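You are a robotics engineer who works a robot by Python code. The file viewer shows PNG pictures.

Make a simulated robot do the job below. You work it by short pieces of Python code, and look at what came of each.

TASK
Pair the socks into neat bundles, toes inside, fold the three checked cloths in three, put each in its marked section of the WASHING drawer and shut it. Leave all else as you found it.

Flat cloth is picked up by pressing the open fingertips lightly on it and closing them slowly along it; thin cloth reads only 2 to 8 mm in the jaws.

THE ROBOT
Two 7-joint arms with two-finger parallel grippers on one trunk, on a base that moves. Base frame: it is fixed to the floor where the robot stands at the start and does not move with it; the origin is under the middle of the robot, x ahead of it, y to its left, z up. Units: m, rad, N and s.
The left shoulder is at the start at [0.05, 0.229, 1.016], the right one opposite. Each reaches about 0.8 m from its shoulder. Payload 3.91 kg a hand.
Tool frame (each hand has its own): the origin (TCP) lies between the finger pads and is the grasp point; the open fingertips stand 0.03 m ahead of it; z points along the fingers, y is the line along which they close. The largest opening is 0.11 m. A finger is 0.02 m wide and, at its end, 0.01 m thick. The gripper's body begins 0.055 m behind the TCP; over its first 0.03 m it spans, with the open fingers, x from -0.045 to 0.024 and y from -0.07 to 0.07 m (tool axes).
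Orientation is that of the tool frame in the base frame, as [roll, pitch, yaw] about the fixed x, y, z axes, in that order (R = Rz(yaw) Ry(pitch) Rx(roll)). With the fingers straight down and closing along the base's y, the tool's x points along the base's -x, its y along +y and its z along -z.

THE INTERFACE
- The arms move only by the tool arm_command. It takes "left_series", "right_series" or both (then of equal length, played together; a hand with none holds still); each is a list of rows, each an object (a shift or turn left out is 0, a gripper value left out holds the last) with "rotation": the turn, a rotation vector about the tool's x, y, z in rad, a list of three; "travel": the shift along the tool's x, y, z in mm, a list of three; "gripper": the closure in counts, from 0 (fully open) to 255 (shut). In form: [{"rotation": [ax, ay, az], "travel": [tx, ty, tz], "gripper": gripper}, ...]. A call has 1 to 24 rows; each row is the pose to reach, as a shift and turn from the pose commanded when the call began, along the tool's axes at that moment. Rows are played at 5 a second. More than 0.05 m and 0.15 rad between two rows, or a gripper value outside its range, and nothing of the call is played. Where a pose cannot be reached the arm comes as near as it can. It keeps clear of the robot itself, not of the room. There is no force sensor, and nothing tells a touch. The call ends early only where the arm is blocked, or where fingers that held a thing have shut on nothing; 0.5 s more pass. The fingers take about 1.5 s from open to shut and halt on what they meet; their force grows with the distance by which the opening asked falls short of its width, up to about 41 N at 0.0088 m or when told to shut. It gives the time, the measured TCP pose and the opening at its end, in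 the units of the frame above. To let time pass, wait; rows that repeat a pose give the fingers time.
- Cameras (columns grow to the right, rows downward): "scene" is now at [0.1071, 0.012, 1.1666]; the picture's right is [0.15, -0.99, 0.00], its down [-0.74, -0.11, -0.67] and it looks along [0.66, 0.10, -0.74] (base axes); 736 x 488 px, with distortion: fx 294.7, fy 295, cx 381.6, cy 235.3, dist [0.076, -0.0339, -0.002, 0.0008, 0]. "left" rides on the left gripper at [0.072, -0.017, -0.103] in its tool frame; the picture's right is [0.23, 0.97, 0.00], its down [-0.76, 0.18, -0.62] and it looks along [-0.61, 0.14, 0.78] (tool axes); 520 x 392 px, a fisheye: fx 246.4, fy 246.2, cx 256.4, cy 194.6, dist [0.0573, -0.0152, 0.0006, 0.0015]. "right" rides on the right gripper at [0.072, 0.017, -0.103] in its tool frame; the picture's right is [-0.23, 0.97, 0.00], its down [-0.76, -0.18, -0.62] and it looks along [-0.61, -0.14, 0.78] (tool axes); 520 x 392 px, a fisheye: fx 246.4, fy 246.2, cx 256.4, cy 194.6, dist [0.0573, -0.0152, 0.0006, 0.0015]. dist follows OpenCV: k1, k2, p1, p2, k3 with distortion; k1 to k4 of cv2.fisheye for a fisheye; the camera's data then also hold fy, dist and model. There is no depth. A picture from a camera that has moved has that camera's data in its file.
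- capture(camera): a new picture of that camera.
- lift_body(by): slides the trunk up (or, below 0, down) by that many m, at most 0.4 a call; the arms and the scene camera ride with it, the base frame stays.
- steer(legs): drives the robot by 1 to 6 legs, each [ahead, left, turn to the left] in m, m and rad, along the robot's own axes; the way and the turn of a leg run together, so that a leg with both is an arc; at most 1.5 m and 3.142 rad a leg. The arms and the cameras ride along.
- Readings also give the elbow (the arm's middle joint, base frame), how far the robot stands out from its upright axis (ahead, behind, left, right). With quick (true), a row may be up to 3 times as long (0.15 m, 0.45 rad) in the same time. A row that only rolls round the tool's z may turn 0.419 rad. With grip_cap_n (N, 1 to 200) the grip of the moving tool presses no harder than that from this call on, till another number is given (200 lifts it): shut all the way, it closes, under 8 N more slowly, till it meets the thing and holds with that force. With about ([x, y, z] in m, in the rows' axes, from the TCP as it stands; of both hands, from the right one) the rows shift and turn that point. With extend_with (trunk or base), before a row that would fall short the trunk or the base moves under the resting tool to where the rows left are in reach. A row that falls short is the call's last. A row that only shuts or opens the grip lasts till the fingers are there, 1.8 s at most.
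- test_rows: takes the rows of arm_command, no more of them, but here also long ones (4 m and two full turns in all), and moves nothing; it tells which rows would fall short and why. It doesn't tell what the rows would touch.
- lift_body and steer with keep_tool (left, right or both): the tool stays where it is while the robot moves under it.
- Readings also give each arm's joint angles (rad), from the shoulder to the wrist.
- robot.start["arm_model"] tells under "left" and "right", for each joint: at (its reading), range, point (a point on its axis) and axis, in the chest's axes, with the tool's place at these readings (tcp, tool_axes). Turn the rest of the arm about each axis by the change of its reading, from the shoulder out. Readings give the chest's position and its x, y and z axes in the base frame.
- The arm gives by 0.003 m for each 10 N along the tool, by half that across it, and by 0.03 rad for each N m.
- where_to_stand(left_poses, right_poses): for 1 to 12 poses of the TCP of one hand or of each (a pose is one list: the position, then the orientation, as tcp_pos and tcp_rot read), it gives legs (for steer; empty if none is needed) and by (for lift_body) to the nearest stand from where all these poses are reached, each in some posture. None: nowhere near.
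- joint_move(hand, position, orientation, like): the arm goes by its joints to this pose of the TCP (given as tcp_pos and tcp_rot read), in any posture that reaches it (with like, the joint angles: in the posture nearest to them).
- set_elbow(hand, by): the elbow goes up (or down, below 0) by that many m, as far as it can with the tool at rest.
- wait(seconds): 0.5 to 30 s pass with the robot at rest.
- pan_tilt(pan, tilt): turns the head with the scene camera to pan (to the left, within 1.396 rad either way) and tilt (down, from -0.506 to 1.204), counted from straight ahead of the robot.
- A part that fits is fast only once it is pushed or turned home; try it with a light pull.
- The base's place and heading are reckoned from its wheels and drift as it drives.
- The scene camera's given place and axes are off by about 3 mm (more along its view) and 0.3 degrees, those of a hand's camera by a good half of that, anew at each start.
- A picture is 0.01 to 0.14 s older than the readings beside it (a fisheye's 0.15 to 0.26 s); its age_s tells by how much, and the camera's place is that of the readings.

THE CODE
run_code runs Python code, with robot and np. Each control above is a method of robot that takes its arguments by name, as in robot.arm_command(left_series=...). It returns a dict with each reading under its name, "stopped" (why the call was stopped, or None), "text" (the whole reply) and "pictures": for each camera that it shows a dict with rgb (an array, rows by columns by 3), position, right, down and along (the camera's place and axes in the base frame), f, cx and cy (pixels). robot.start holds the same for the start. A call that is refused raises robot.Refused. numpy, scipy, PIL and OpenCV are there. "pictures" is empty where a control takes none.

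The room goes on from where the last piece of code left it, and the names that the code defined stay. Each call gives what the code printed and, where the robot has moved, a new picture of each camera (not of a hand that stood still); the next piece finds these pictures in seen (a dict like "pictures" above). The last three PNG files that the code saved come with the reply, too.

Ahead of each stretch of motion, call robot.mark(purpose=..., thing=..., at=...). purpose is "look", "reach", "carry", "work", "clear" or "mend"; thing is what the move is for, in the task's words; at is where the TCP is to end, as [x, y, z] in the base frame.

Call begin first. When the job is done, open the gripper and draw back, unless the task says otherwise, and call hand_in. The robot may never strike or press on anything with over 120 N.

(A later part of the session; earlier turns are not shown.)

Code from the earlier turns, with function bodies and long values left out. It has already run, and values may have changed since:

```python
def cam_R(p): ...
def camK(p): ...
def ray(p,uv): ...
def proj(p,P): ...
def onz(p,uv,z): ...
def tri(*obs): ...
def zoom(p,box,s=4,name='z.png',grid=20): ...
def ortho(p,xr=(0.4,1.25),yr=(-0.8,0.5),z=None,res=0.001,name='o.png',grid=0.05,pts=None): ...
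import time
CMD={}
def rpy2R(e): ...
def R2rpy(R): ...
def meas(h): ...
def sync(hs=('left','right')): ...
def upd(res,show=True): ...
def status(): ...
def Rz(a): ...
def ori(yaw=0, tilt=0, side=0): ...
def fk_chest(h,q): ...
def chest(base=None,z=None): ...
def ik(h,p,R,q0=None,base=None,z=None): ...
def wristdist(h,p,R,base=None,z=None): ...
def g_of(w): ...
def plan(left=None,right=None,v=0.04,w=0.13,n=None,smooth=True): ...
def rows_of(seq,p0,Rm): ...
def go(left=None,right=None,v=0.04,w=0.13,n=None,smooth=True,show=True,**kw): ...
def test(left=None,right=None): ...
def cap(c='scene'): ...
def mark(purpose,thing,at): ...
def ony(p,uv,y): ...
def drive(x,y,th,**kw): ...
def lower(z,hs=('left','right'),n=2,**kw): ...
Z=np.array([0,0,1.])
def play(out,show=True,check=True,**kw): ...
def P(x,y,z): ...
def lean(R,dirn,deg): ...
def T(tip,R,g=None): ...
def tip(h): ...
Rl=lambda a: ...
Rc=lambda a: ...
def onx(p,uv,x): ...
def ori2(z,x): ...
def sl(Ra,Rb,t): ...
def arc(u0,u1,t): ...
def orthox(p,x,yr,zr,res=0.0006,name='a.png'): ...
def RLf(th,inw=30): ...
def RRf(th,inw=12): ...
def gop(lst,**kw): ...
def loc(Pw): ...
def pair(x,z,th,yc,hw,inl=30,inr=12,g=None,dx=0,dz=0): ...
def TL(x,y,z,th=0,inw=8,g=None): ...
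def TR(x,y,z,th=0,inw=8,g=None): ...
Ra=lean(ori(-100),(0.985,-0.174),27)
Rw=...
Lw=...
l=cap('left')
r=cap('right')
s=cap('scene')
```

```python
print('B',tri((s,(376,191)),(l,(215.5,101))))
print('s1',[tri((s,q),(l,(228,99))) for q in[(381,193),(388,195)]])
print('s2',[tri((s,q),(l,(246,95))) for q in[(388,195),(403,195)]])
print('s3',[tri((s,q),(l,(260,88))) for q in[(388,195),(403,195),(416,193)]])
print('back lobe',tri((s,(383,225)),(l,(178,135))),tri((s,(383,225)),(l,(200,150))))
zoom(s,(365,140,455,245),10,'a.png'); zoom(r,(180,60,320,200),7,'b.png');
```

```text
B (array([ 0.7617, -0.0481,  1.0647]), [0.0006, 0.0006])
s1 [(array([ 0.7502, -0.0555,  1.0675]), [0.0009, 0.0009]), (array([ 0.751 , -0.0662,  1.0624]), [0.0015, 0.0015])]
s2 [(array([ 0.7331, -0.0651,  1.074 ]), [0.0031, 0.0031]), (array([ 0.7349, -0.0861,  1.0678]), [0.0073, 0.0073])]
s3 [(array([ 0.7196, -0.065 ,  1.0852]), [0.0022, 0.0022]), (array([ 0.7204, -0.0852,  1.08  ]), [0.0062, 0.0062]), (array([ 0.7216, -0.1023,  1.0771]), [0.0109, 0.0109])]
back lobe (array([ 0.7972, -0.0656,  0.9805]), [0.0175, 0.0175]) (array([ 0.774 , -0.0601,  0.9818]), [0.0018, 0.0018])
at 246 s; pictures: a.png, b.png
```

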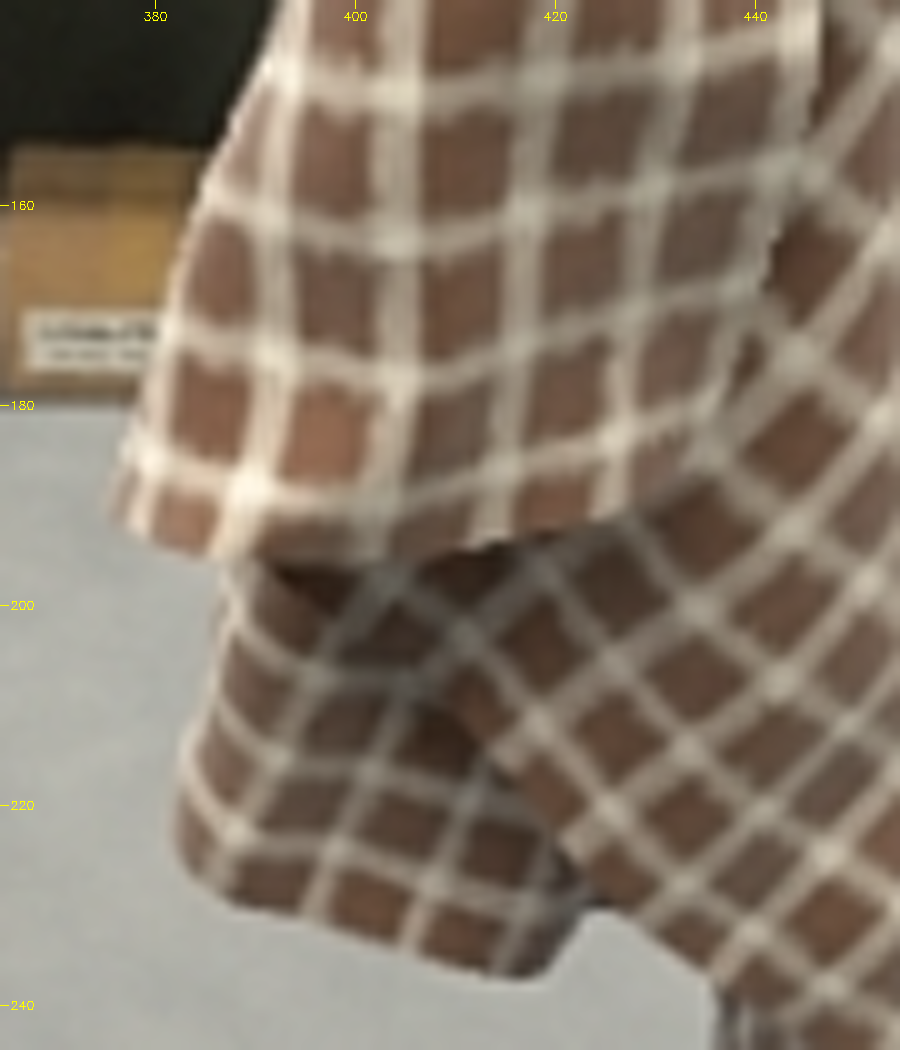

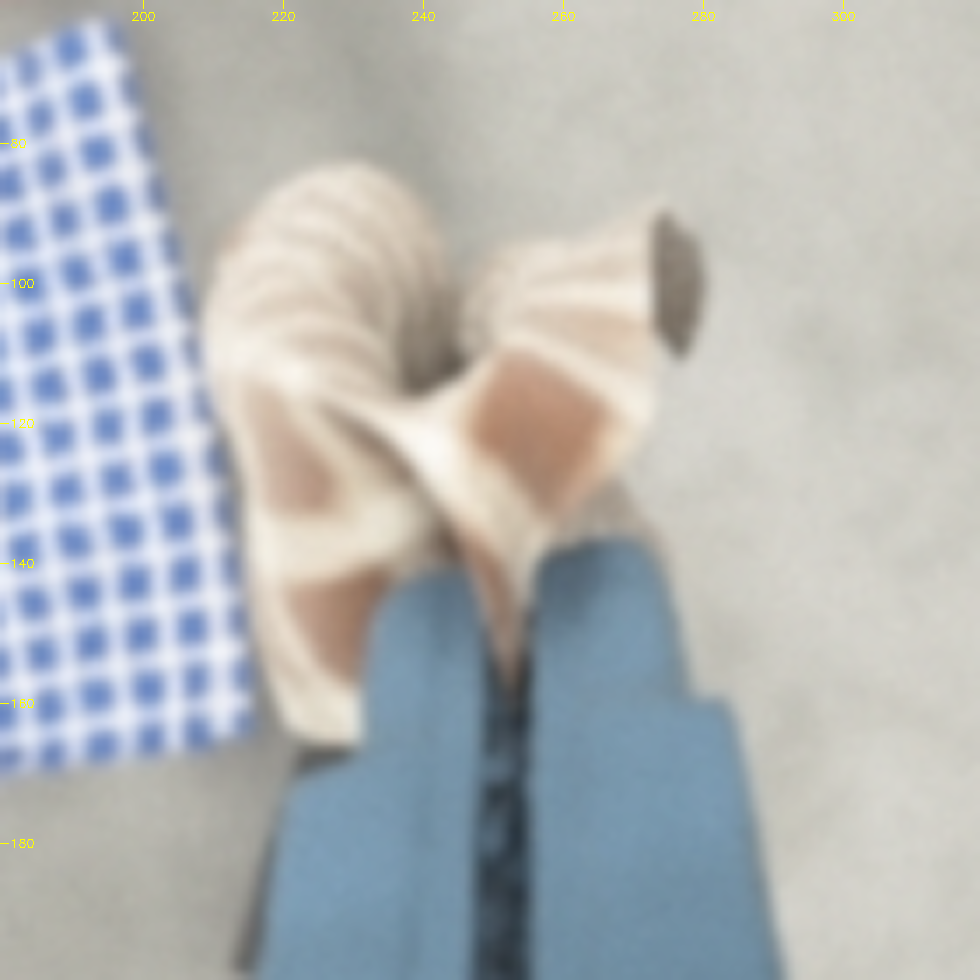

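```python
Rc_=CMD['right'][1]; t0=tip('right')
Rw=[T(t0+[0,-0.005,0],Rz(np.radians(-75))@Rc_),T(t0+[0.0,0.0,0],Rz(np.radians(-150))@Rc_)]
mark('work','brown checked cloth',Rw[-1][0])
go(None,Rw,w=0.13)
time.sleep(2.0)
l=cap('left'); r=cap('right'); s=cap('scene')
zoom(s,(350,0,610,300),4,'a.png'); zoom(l,(120,0,380,240),4,'b.png');
```

```text
t 251.3 stopped None base [0.2731, -0.0559, 0.001] chest z 1.1877
  left [0.7197, 0.0997, 1.1054] [-3.138, -1.395, -1.571] open 0.0432 err mm [-0.3  0.2  0.2] elbow [0.4651, 0.4459, 1.1569] q [ 1.34  1.14 -1.44  1.77 -0.29  0.95 -1.51]
  right [0.7651, -0.1286, 1.3289] [3.049, -0.426, -1.027] open 0.002 err mm [-0.8 -0.6  1.7] elbow [0.518, -0.2399, 1.424] q [ 2.49 -0.1  -2.23  0.84 -0.88  1.92  1.66]
at 253 s; pictures: scene, right, a.png, b.png
```

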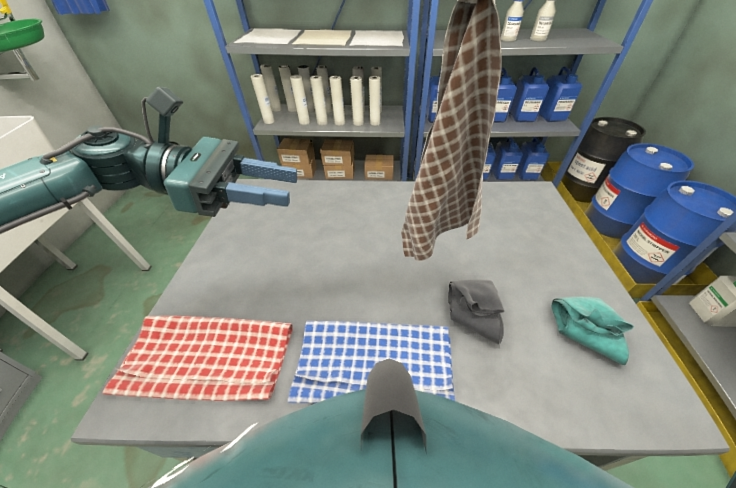

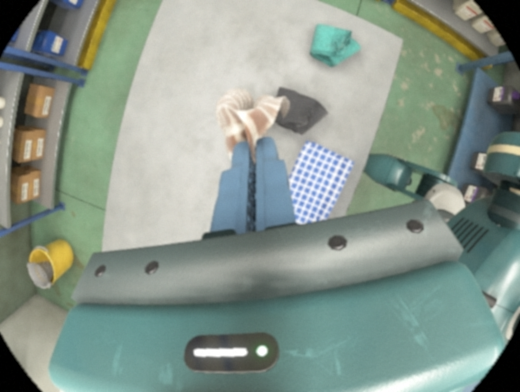

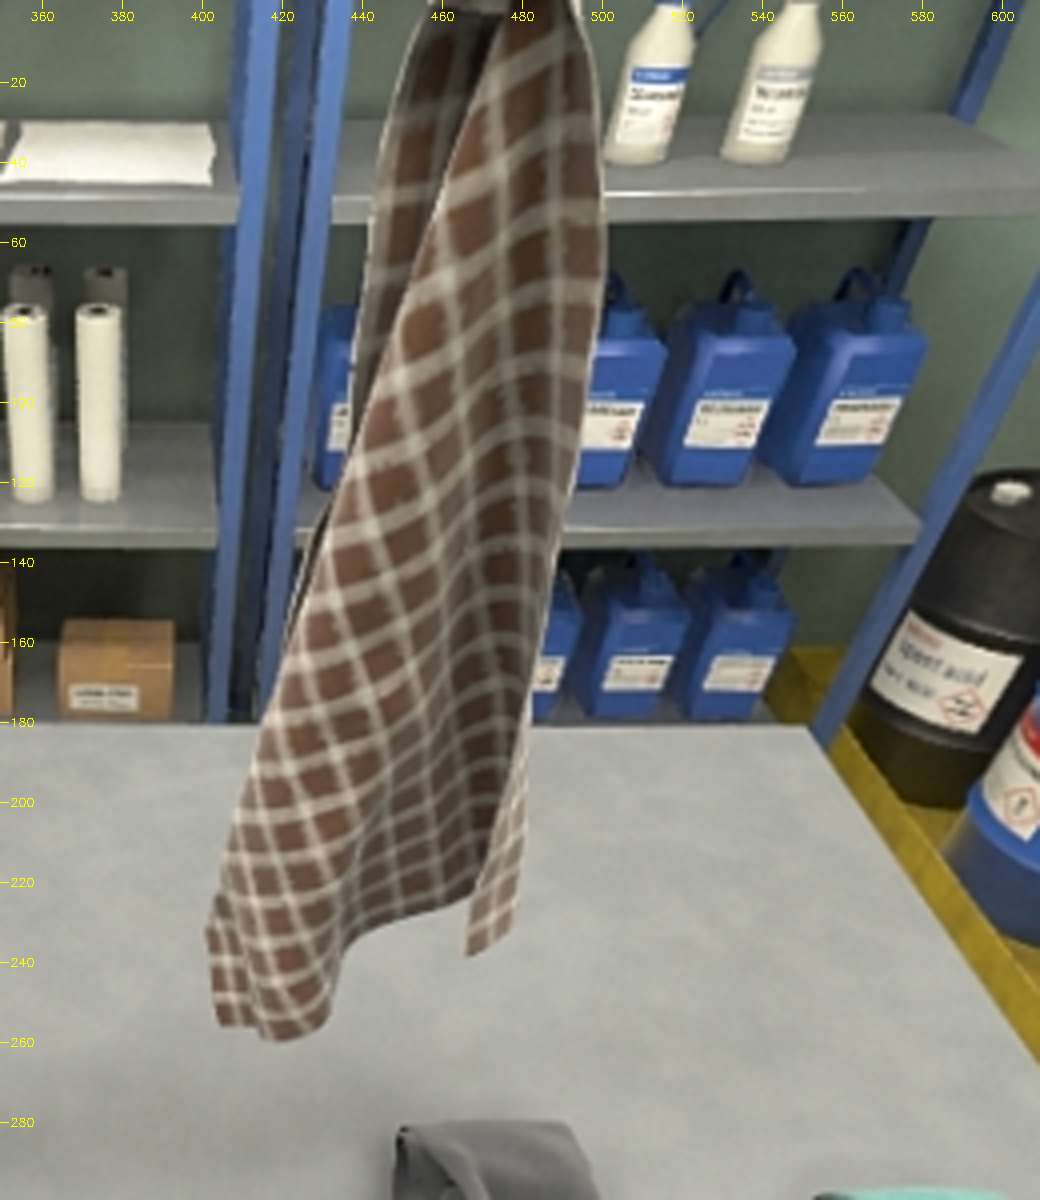

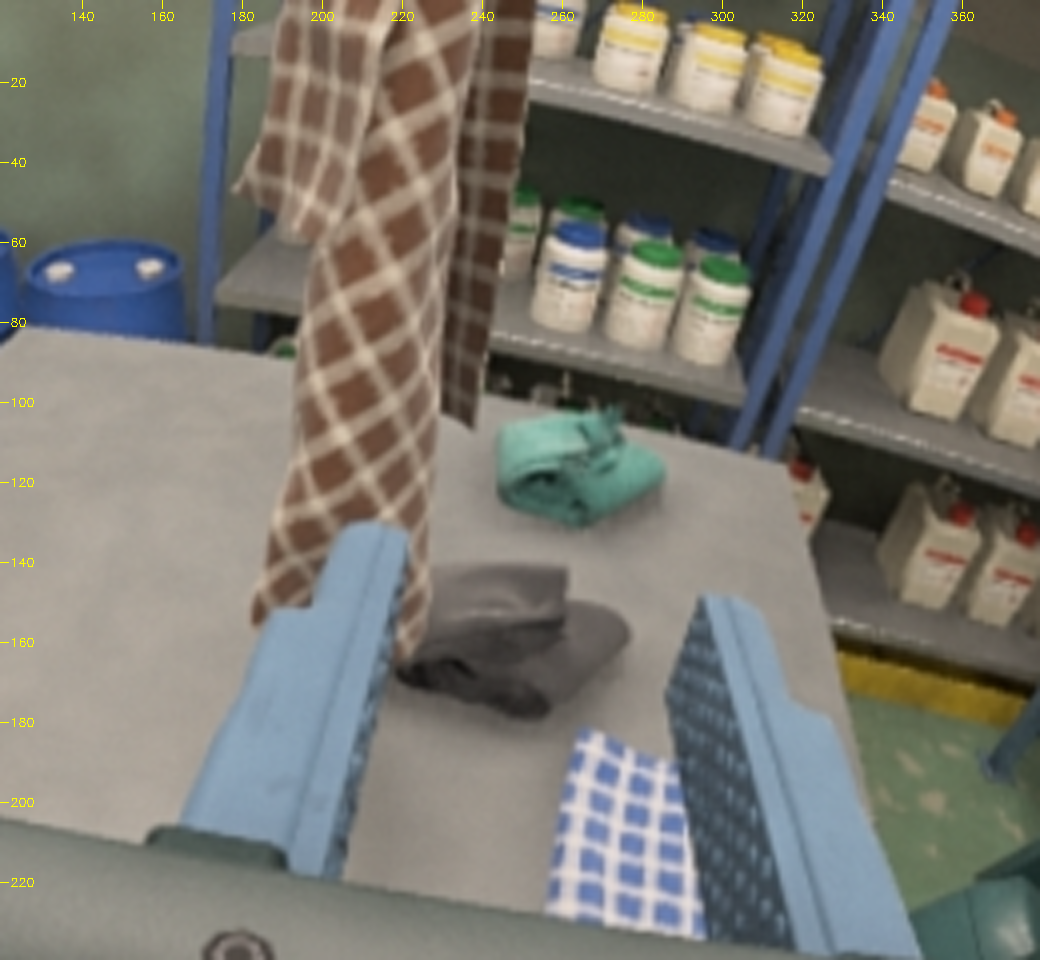

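```python
l0=l
Lw=[T((0.775,0.0,1.095),ori2(P(0.15,-1,-0.1),Z))]
mark('reach','brown checked cloth, second corner',Lw[-1][0])
go(Lw,None,v=0.03)
l=cap('left'); s=cap('scene')
zoom(l,(170,0,350,180),6,'a.png'); zoom(l0,(165,0,265,100),8,'b.png'); zoom(s,(390,90,470,200),8,'c.png');
```

```text
t 254.4 stopped None base [0.2731, -0.0559, 0.003] chest z 1.1877
  left [0.7704, 0.0294, 1.0978] [-3.11, -1.473, -1.456] open 0.0432 err mm [-0.2 -0.1 -0.2] elbow [0.513, 0.41, 1.1331] q [ 1.28  0.93 -1.4   1.71 -0.28  0.66 -1.52]
  right [0.7652, -0.1284, 1.3288] [3.049, -0.426, -1.025] open 0.002 err mm [-0.7 -0.4  1.6] elbow [0.518, -0.2399, 1.424] q [ 2.49 -0.1  -2.23  0.84 -0.88  1.92  1.66]
at 254 s; pictures: scene, left, a.png, b.png, c.png
```

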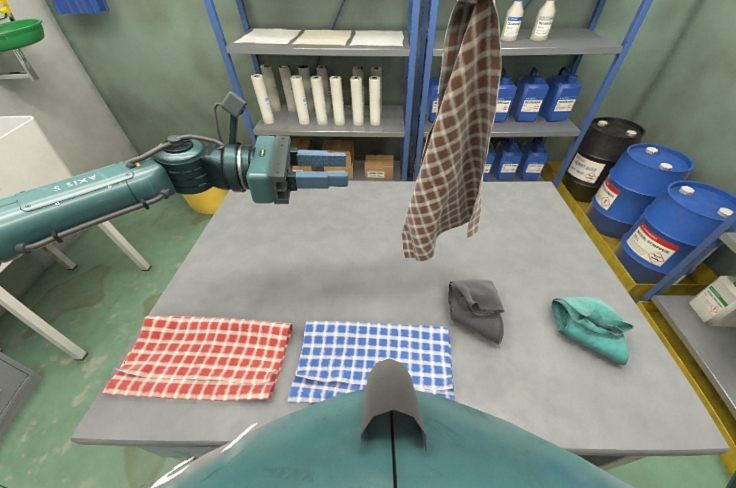

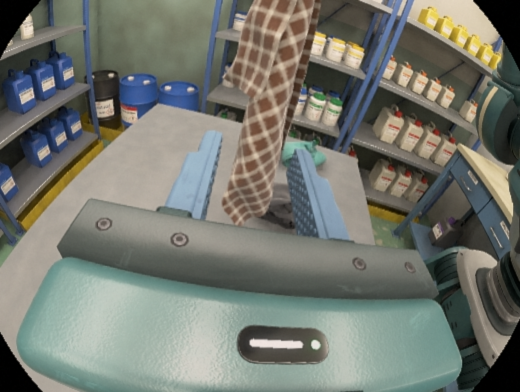

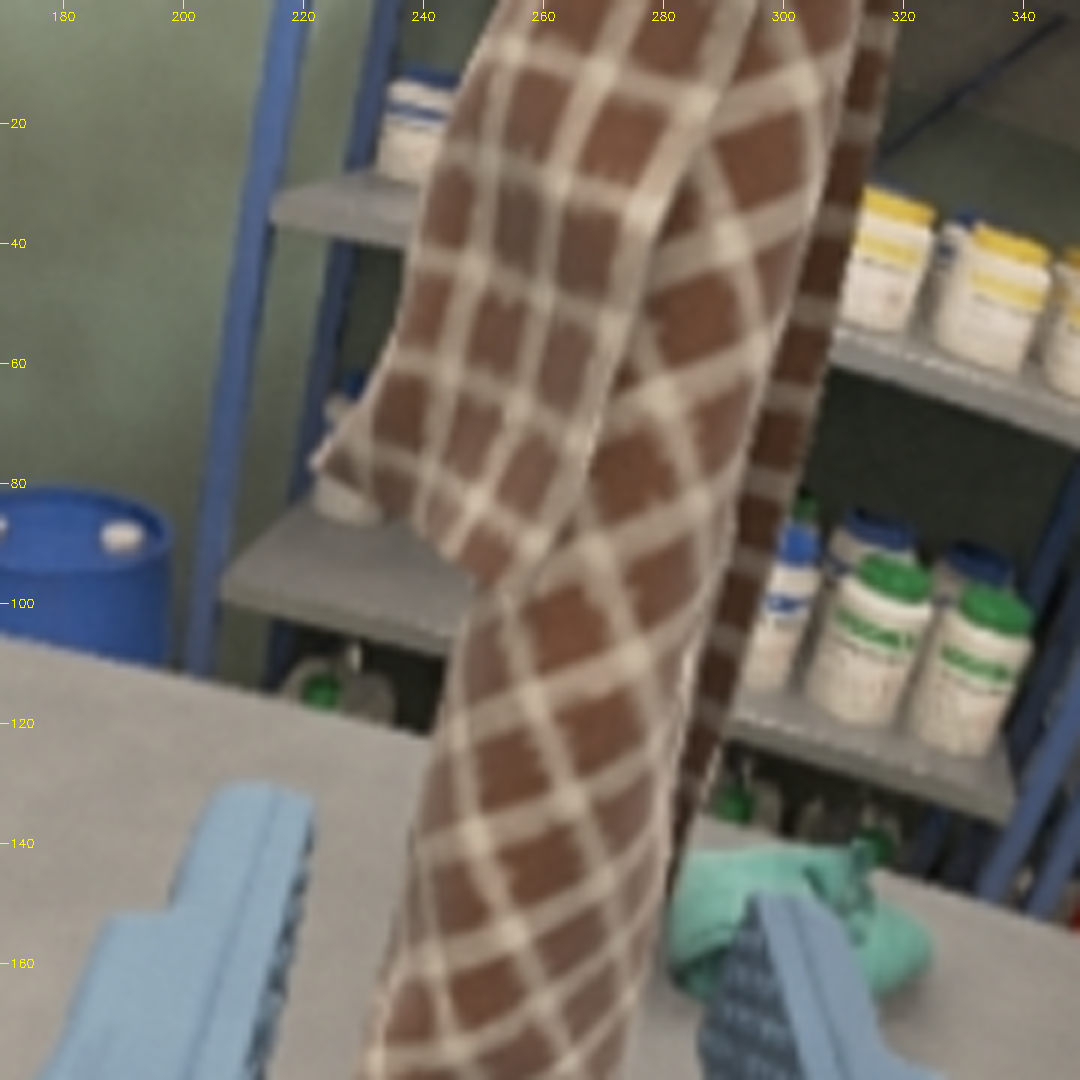

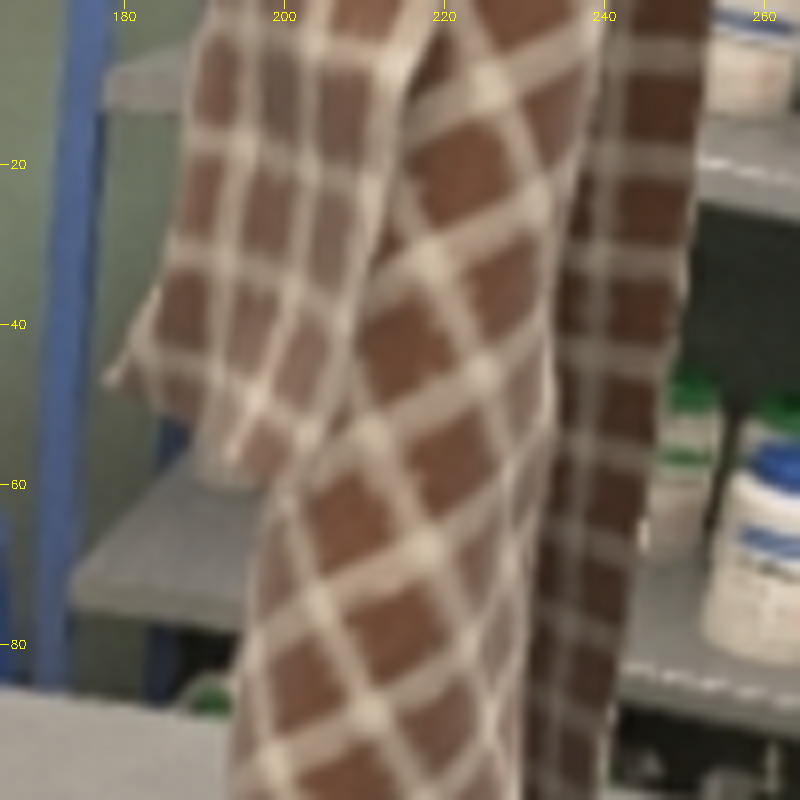

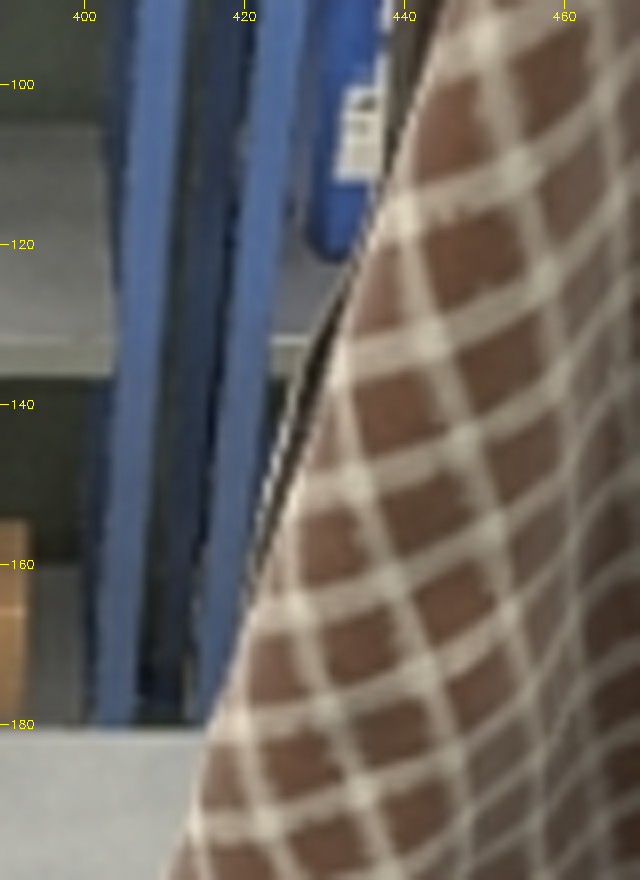

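```python
Rn=ori(-200,28)
Rw=[T((0.705,-0.115,1.30),Rn)]
Lw=[T((0.70,0.075,1.09),ori2(P(0.2,-1,-0.12),Z))]
mark('work','brown checked cloth',Rw[-1][0])
go(Lw,Rw,w=0.13,v=0.025)
time.sleep(2.0)
l=cap('left'); r=cap('right'); s=cap('scene')
zoom(s,(320,0,580,320),4,'a.png'); zoom(l,(140,0,380,200),5,'b.png');
```

```text
Traceback (most recent call last):
  File "code99", line 6, in <module>
    go(Lw,Rw,w=0.13,v=0.025)
    ~~^^^^^^^^^^^^^^^^^^^^^^
  File "code6", line 52, in go
    return play(plan(left,right,v,w,n,smooth),show,**kw)
  File "code18", line 9, in play
    if 'every row is in reach' not in t['text']: raise RuntimeError('not played: '+t['text'])
                                                 ^^^^^^^^^^^^^^^^^^^^^^^^^^^^^^^^^^^^^^^^^^^^
RuntimeError: not played: right hand would fall short: row 8, 9 (row 8: joint 3, 6 at its end (1 is at the shoulder); short by 0.005 m and 0.122 rad; the last pose is in reach with the trunk moved by 0.05 m; with extend_with the robot looks for a place from which the rows are in reach)
at 254 s; pictures: scene
```

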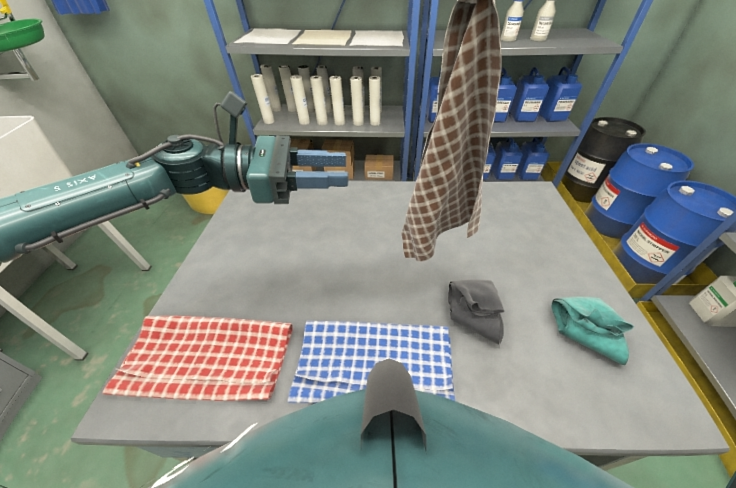

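```python
Rn=ori(-262,38)
Rw=[T((0.745,-0.125,1.295),Rn)]
Lw=[T((0.755,0.045,1.09),ori2(P(0.1,-1,-0.12),Z))]
go(Lw,Rw,w=0.13,v=0.025)
time.sleep(2.0)
l=cap('left'); r=cap('right'); s=cap('scene')
zoom(s,(320,0,580,320),4,'a.png'); zoom(l,(140,0,380,200),5,'b.png');
```

```text
t 257.9 stopped None base [0.2731, -0.0558, 0.003] chest z 1.1874
  left [0.7514, 0.075, 1.0937] [3.141, -1.455, -1.47] open 0.0432 err mm [-0.6  0.4  0.1] elbow [0.4849, 0.4319, 1.1409] q [ 1.28  1.05 -1.41  1.72 -0.25  0.8  -1.56]
  right [0.7469, -0.1434, 1.3201] [3.142, 0.67, -1.427] open 0.002 err mm [-0.7 -0.1  1.5] elbow [0.521, -0.417, 1.3859] q [ 2.38  0.49 -2.02  1.21 -0.33  1.48  2.1 ]
at 260 s; pictures: scene, right, left, a.png, b.png
```

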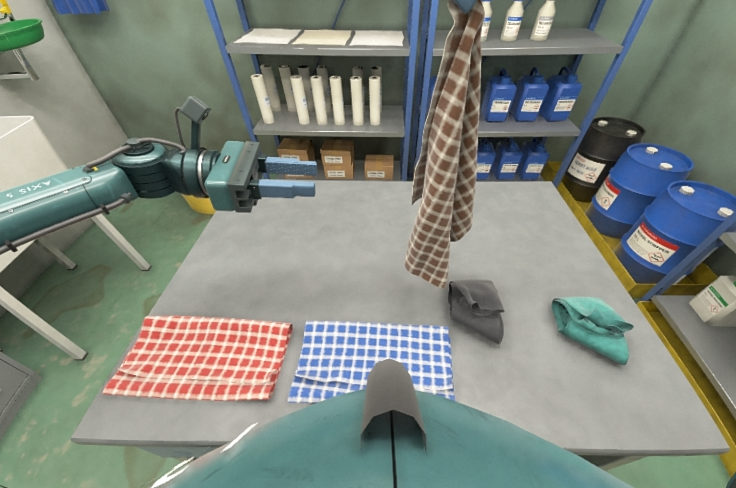

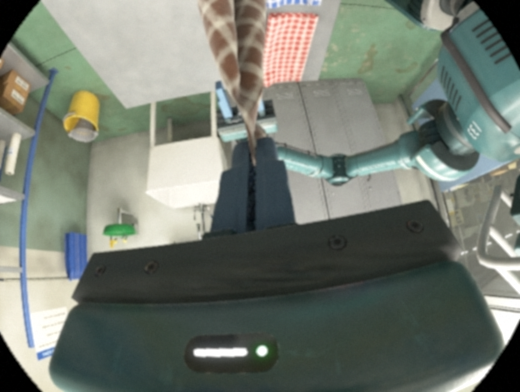

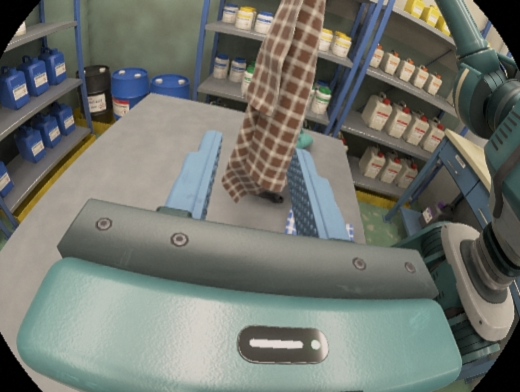

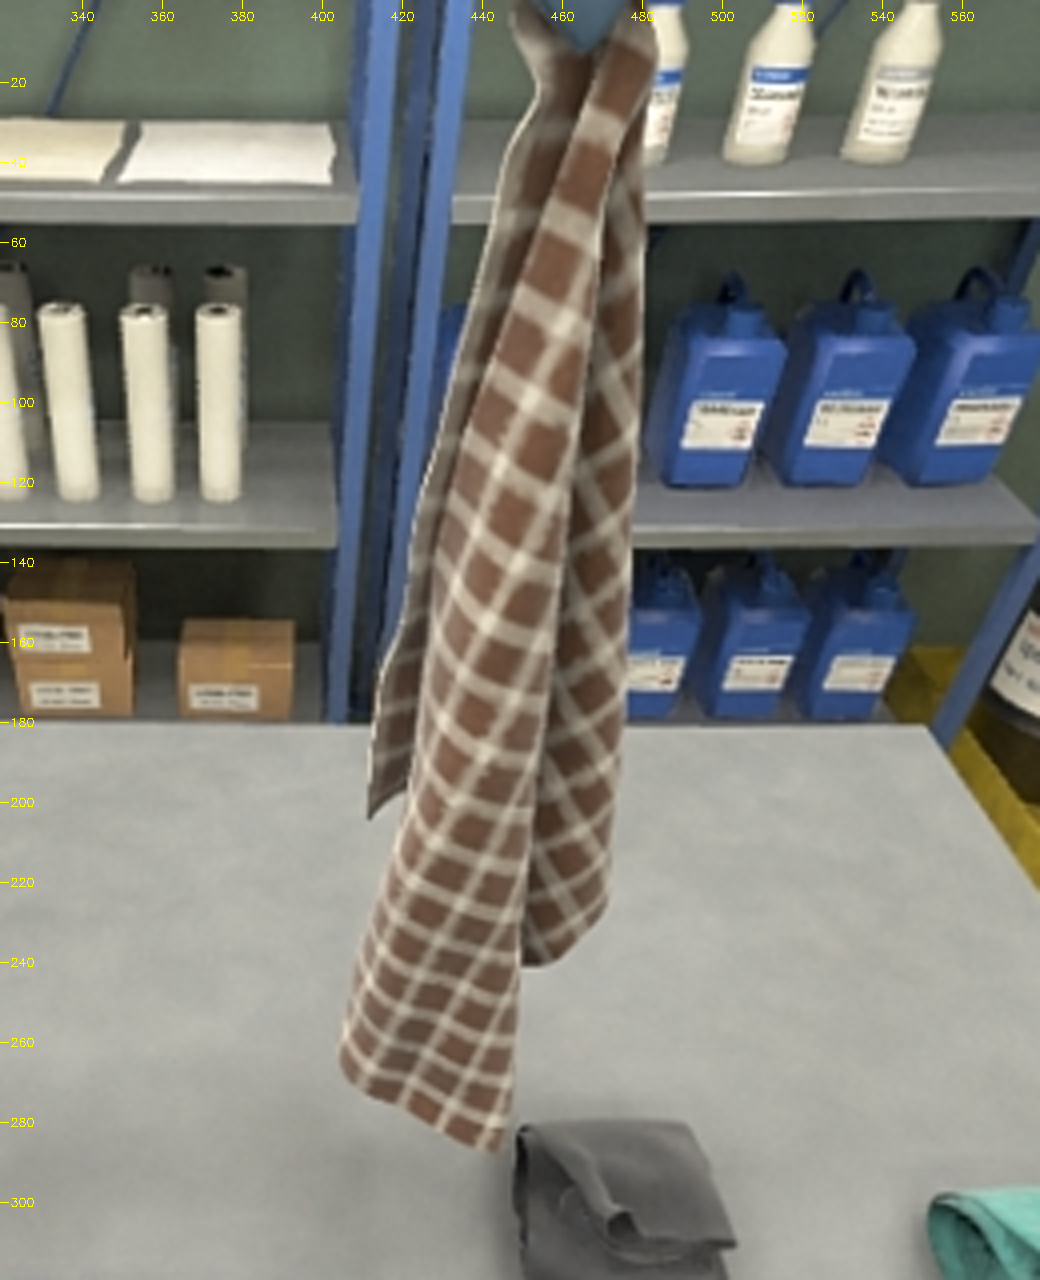

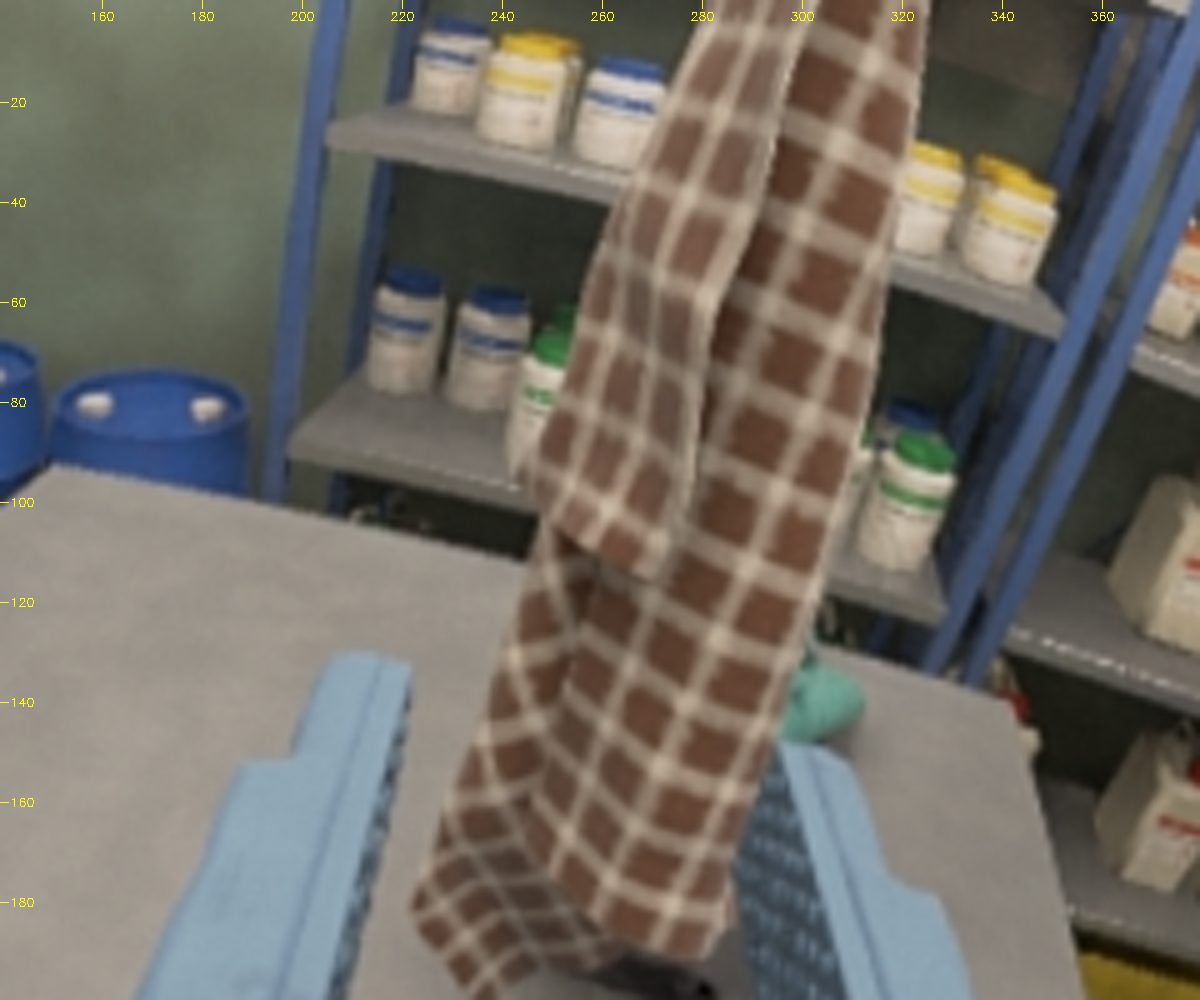

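```python
B,e=tri((s,(411.5,204)),(l,(271,116))); print('B',B,e)
print('edge up',tri((s,(412.5,187)),(l,(277,97))),tri((s,(415,168)),(l,(279,76))))
print('bottom',[tri((s,q),(l,(258,109))) for q in [(417,200),(421,198)]])
zoom(s,(395,140,465,240),10,'a.png'); zoom(l,(235,50,325,150),10,'b.png');
for uv in [(424,190),(427,165),(420,210)]:
    pts=np.array([onx(s,[uv],x)[0] for x in (0.70,0.72,0.74,0.76)]); print(uv,pts.round(3).tolist(),proj(l,pts).round(0).tolist())
```

```text
B [ 0.7469 -0.1033  1.048 ] [0.0019, 0.0019]
edge up (array([ 0.748 , -0.102 ,  1.0765]), [0.0045, 0.0045]) (array([ 0.7536, -0.1036,  1.103 ]), [0.0068, 0.0068])
bottom [(array([ 0.7632, -0.1143,  1.0455]), [0.0001, 0.0001]), (array([ 0.7647, -0.12  ,  1.0453]), [0.0026, 0.0026])]
(424, 190) [[0.7, -0.113, 1.111], [0.72, -0.116, 1.097], [0.74, -0.12, 1.082], [0.76, -0.123, 1.067]] [[325.0, 76.0], [305.0, 81.0], [285.0, 86.0], [266.0, 91.0]]
(427, 165) [[0.7, -0.112, 1.148], [0.72, -0.116, 1.136], [0.74, -0.119, 1.124], [0.76, -0.123, 1.112]] [[337.0, 45.0], [316.0, 49.0], [295.0, 53.0], [275.0, 57.0]]
(420, 210) [[0.7, -0.11, 1.077], [0.72, -0.114, 1.06], [0.74, -0.117, 1.044], [0.76, -0.121, 1.027]] [[315.0, 102.0], [295.0, 108.0], [276.0, 114.0], [258.0, 120.0]]
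at 260 s; pictures: a.png, b.png
```

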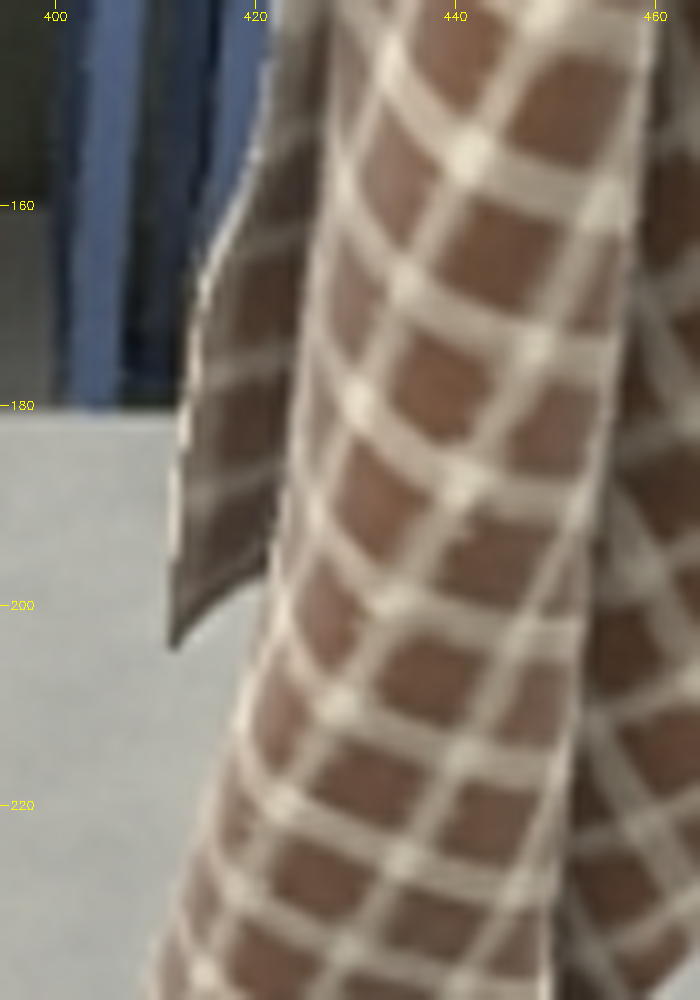

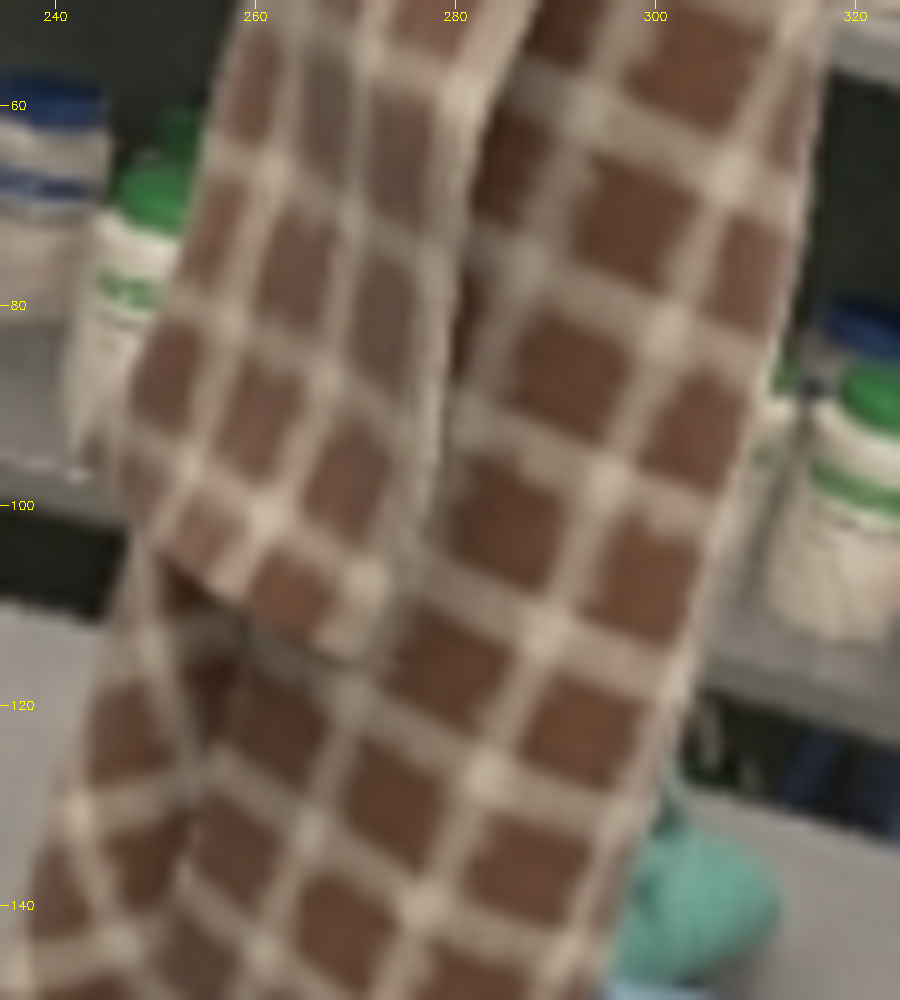

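```python
status()
l=cap('left'); r=cap('right'); s=cap('scene')
from PIL import Image
Image.fromarray(l['rgb']).resize((1040,784)).save('l.png')
Image.fromarray(s['rgb']).resize((1472,976)).save('s.png')
Image.fromarray(r['rgb']).resize((1040,784)).save('r.png')
```

```text
t 257.9 stopped None base [0.2731, -0.0558, 0.003] chest z 1.1874
  left [0.7514, 0.075, 1.0937] [3.141, -1.455, -1.47] open 0.0432 err mm [-0.6  0.4  0.1] elbow [0.4849, 0.4319, 1.1409] q [ 1.28  1.05 -1.41  1.72 -0.25  0.8  -1.56]
  right [0.7469, -0.1434, 1.3201] [3.142, 0.67, -1.427] open 0.002 err mm [-0.7 -0.1  1.5] elbow [0.521, -0.417, 1.3859] q [ 2.38  0.49 -2.02  1.21 -0.33  1.48  2.1 ]
at 262 s; pictures: l.png, s.png, r.png
```

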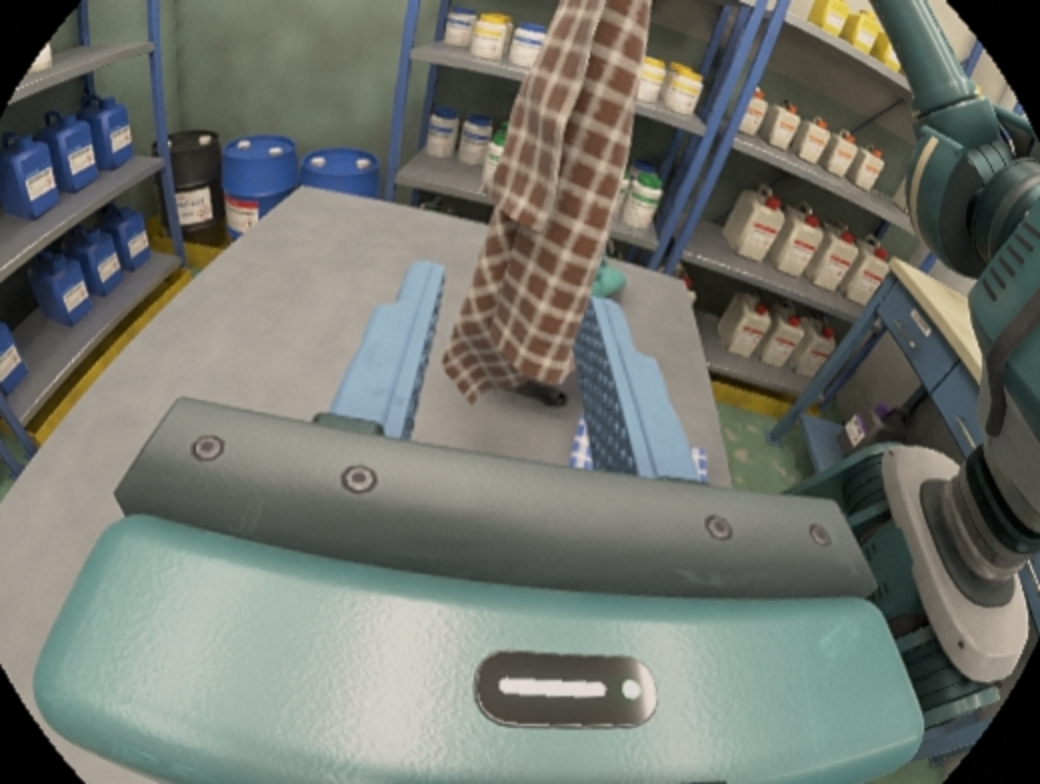

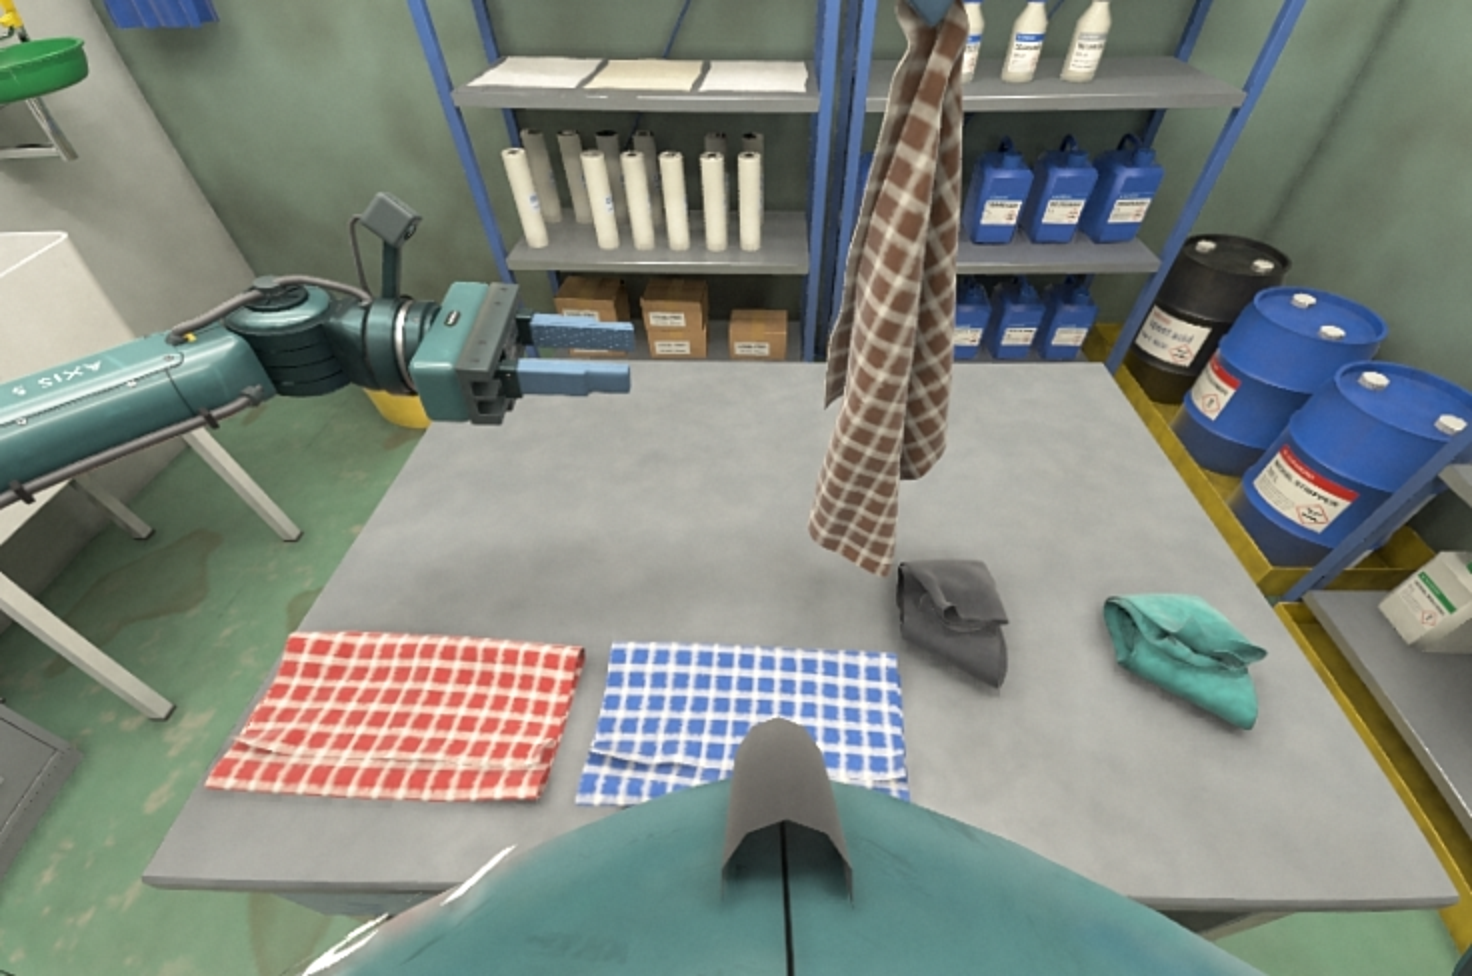

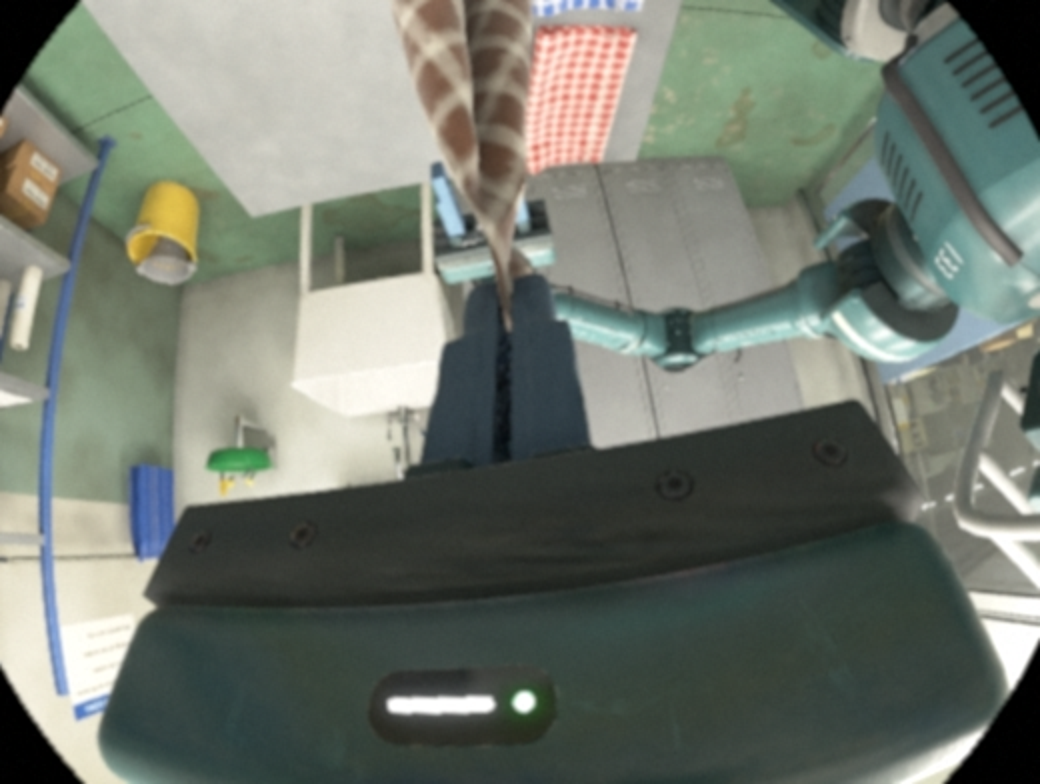

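```python
print(B, proj(l,np.array([B])), proj(s,np.array([B])))
zoom(l,(210,40,330,220),6,'a.png')
zoom(s,(390,120,490,300),6,'b.png')
for ang in (-35,-45,-55):
    d=np.array([np.cos(np.radians(ang)),np.sin(np.radians(ang)),-0.05]); R=ori2(d,Z)
    print(ang); test(left=[T(np.array(B)-0.03*d+[0,0,0.011],R), T(np.array(B)+0.03*d+[0,0,0.011],R)])
```

```text
[ 0.7469 -0.1033  1.048 ] [[270.5434697  114.40945498]] [[411.04366258 205.12678428]]
-35
every row is in reach
-45
every row is in reach
-55
every row is in reach
at 262 s; pictures: scene, a.png, b.png
```

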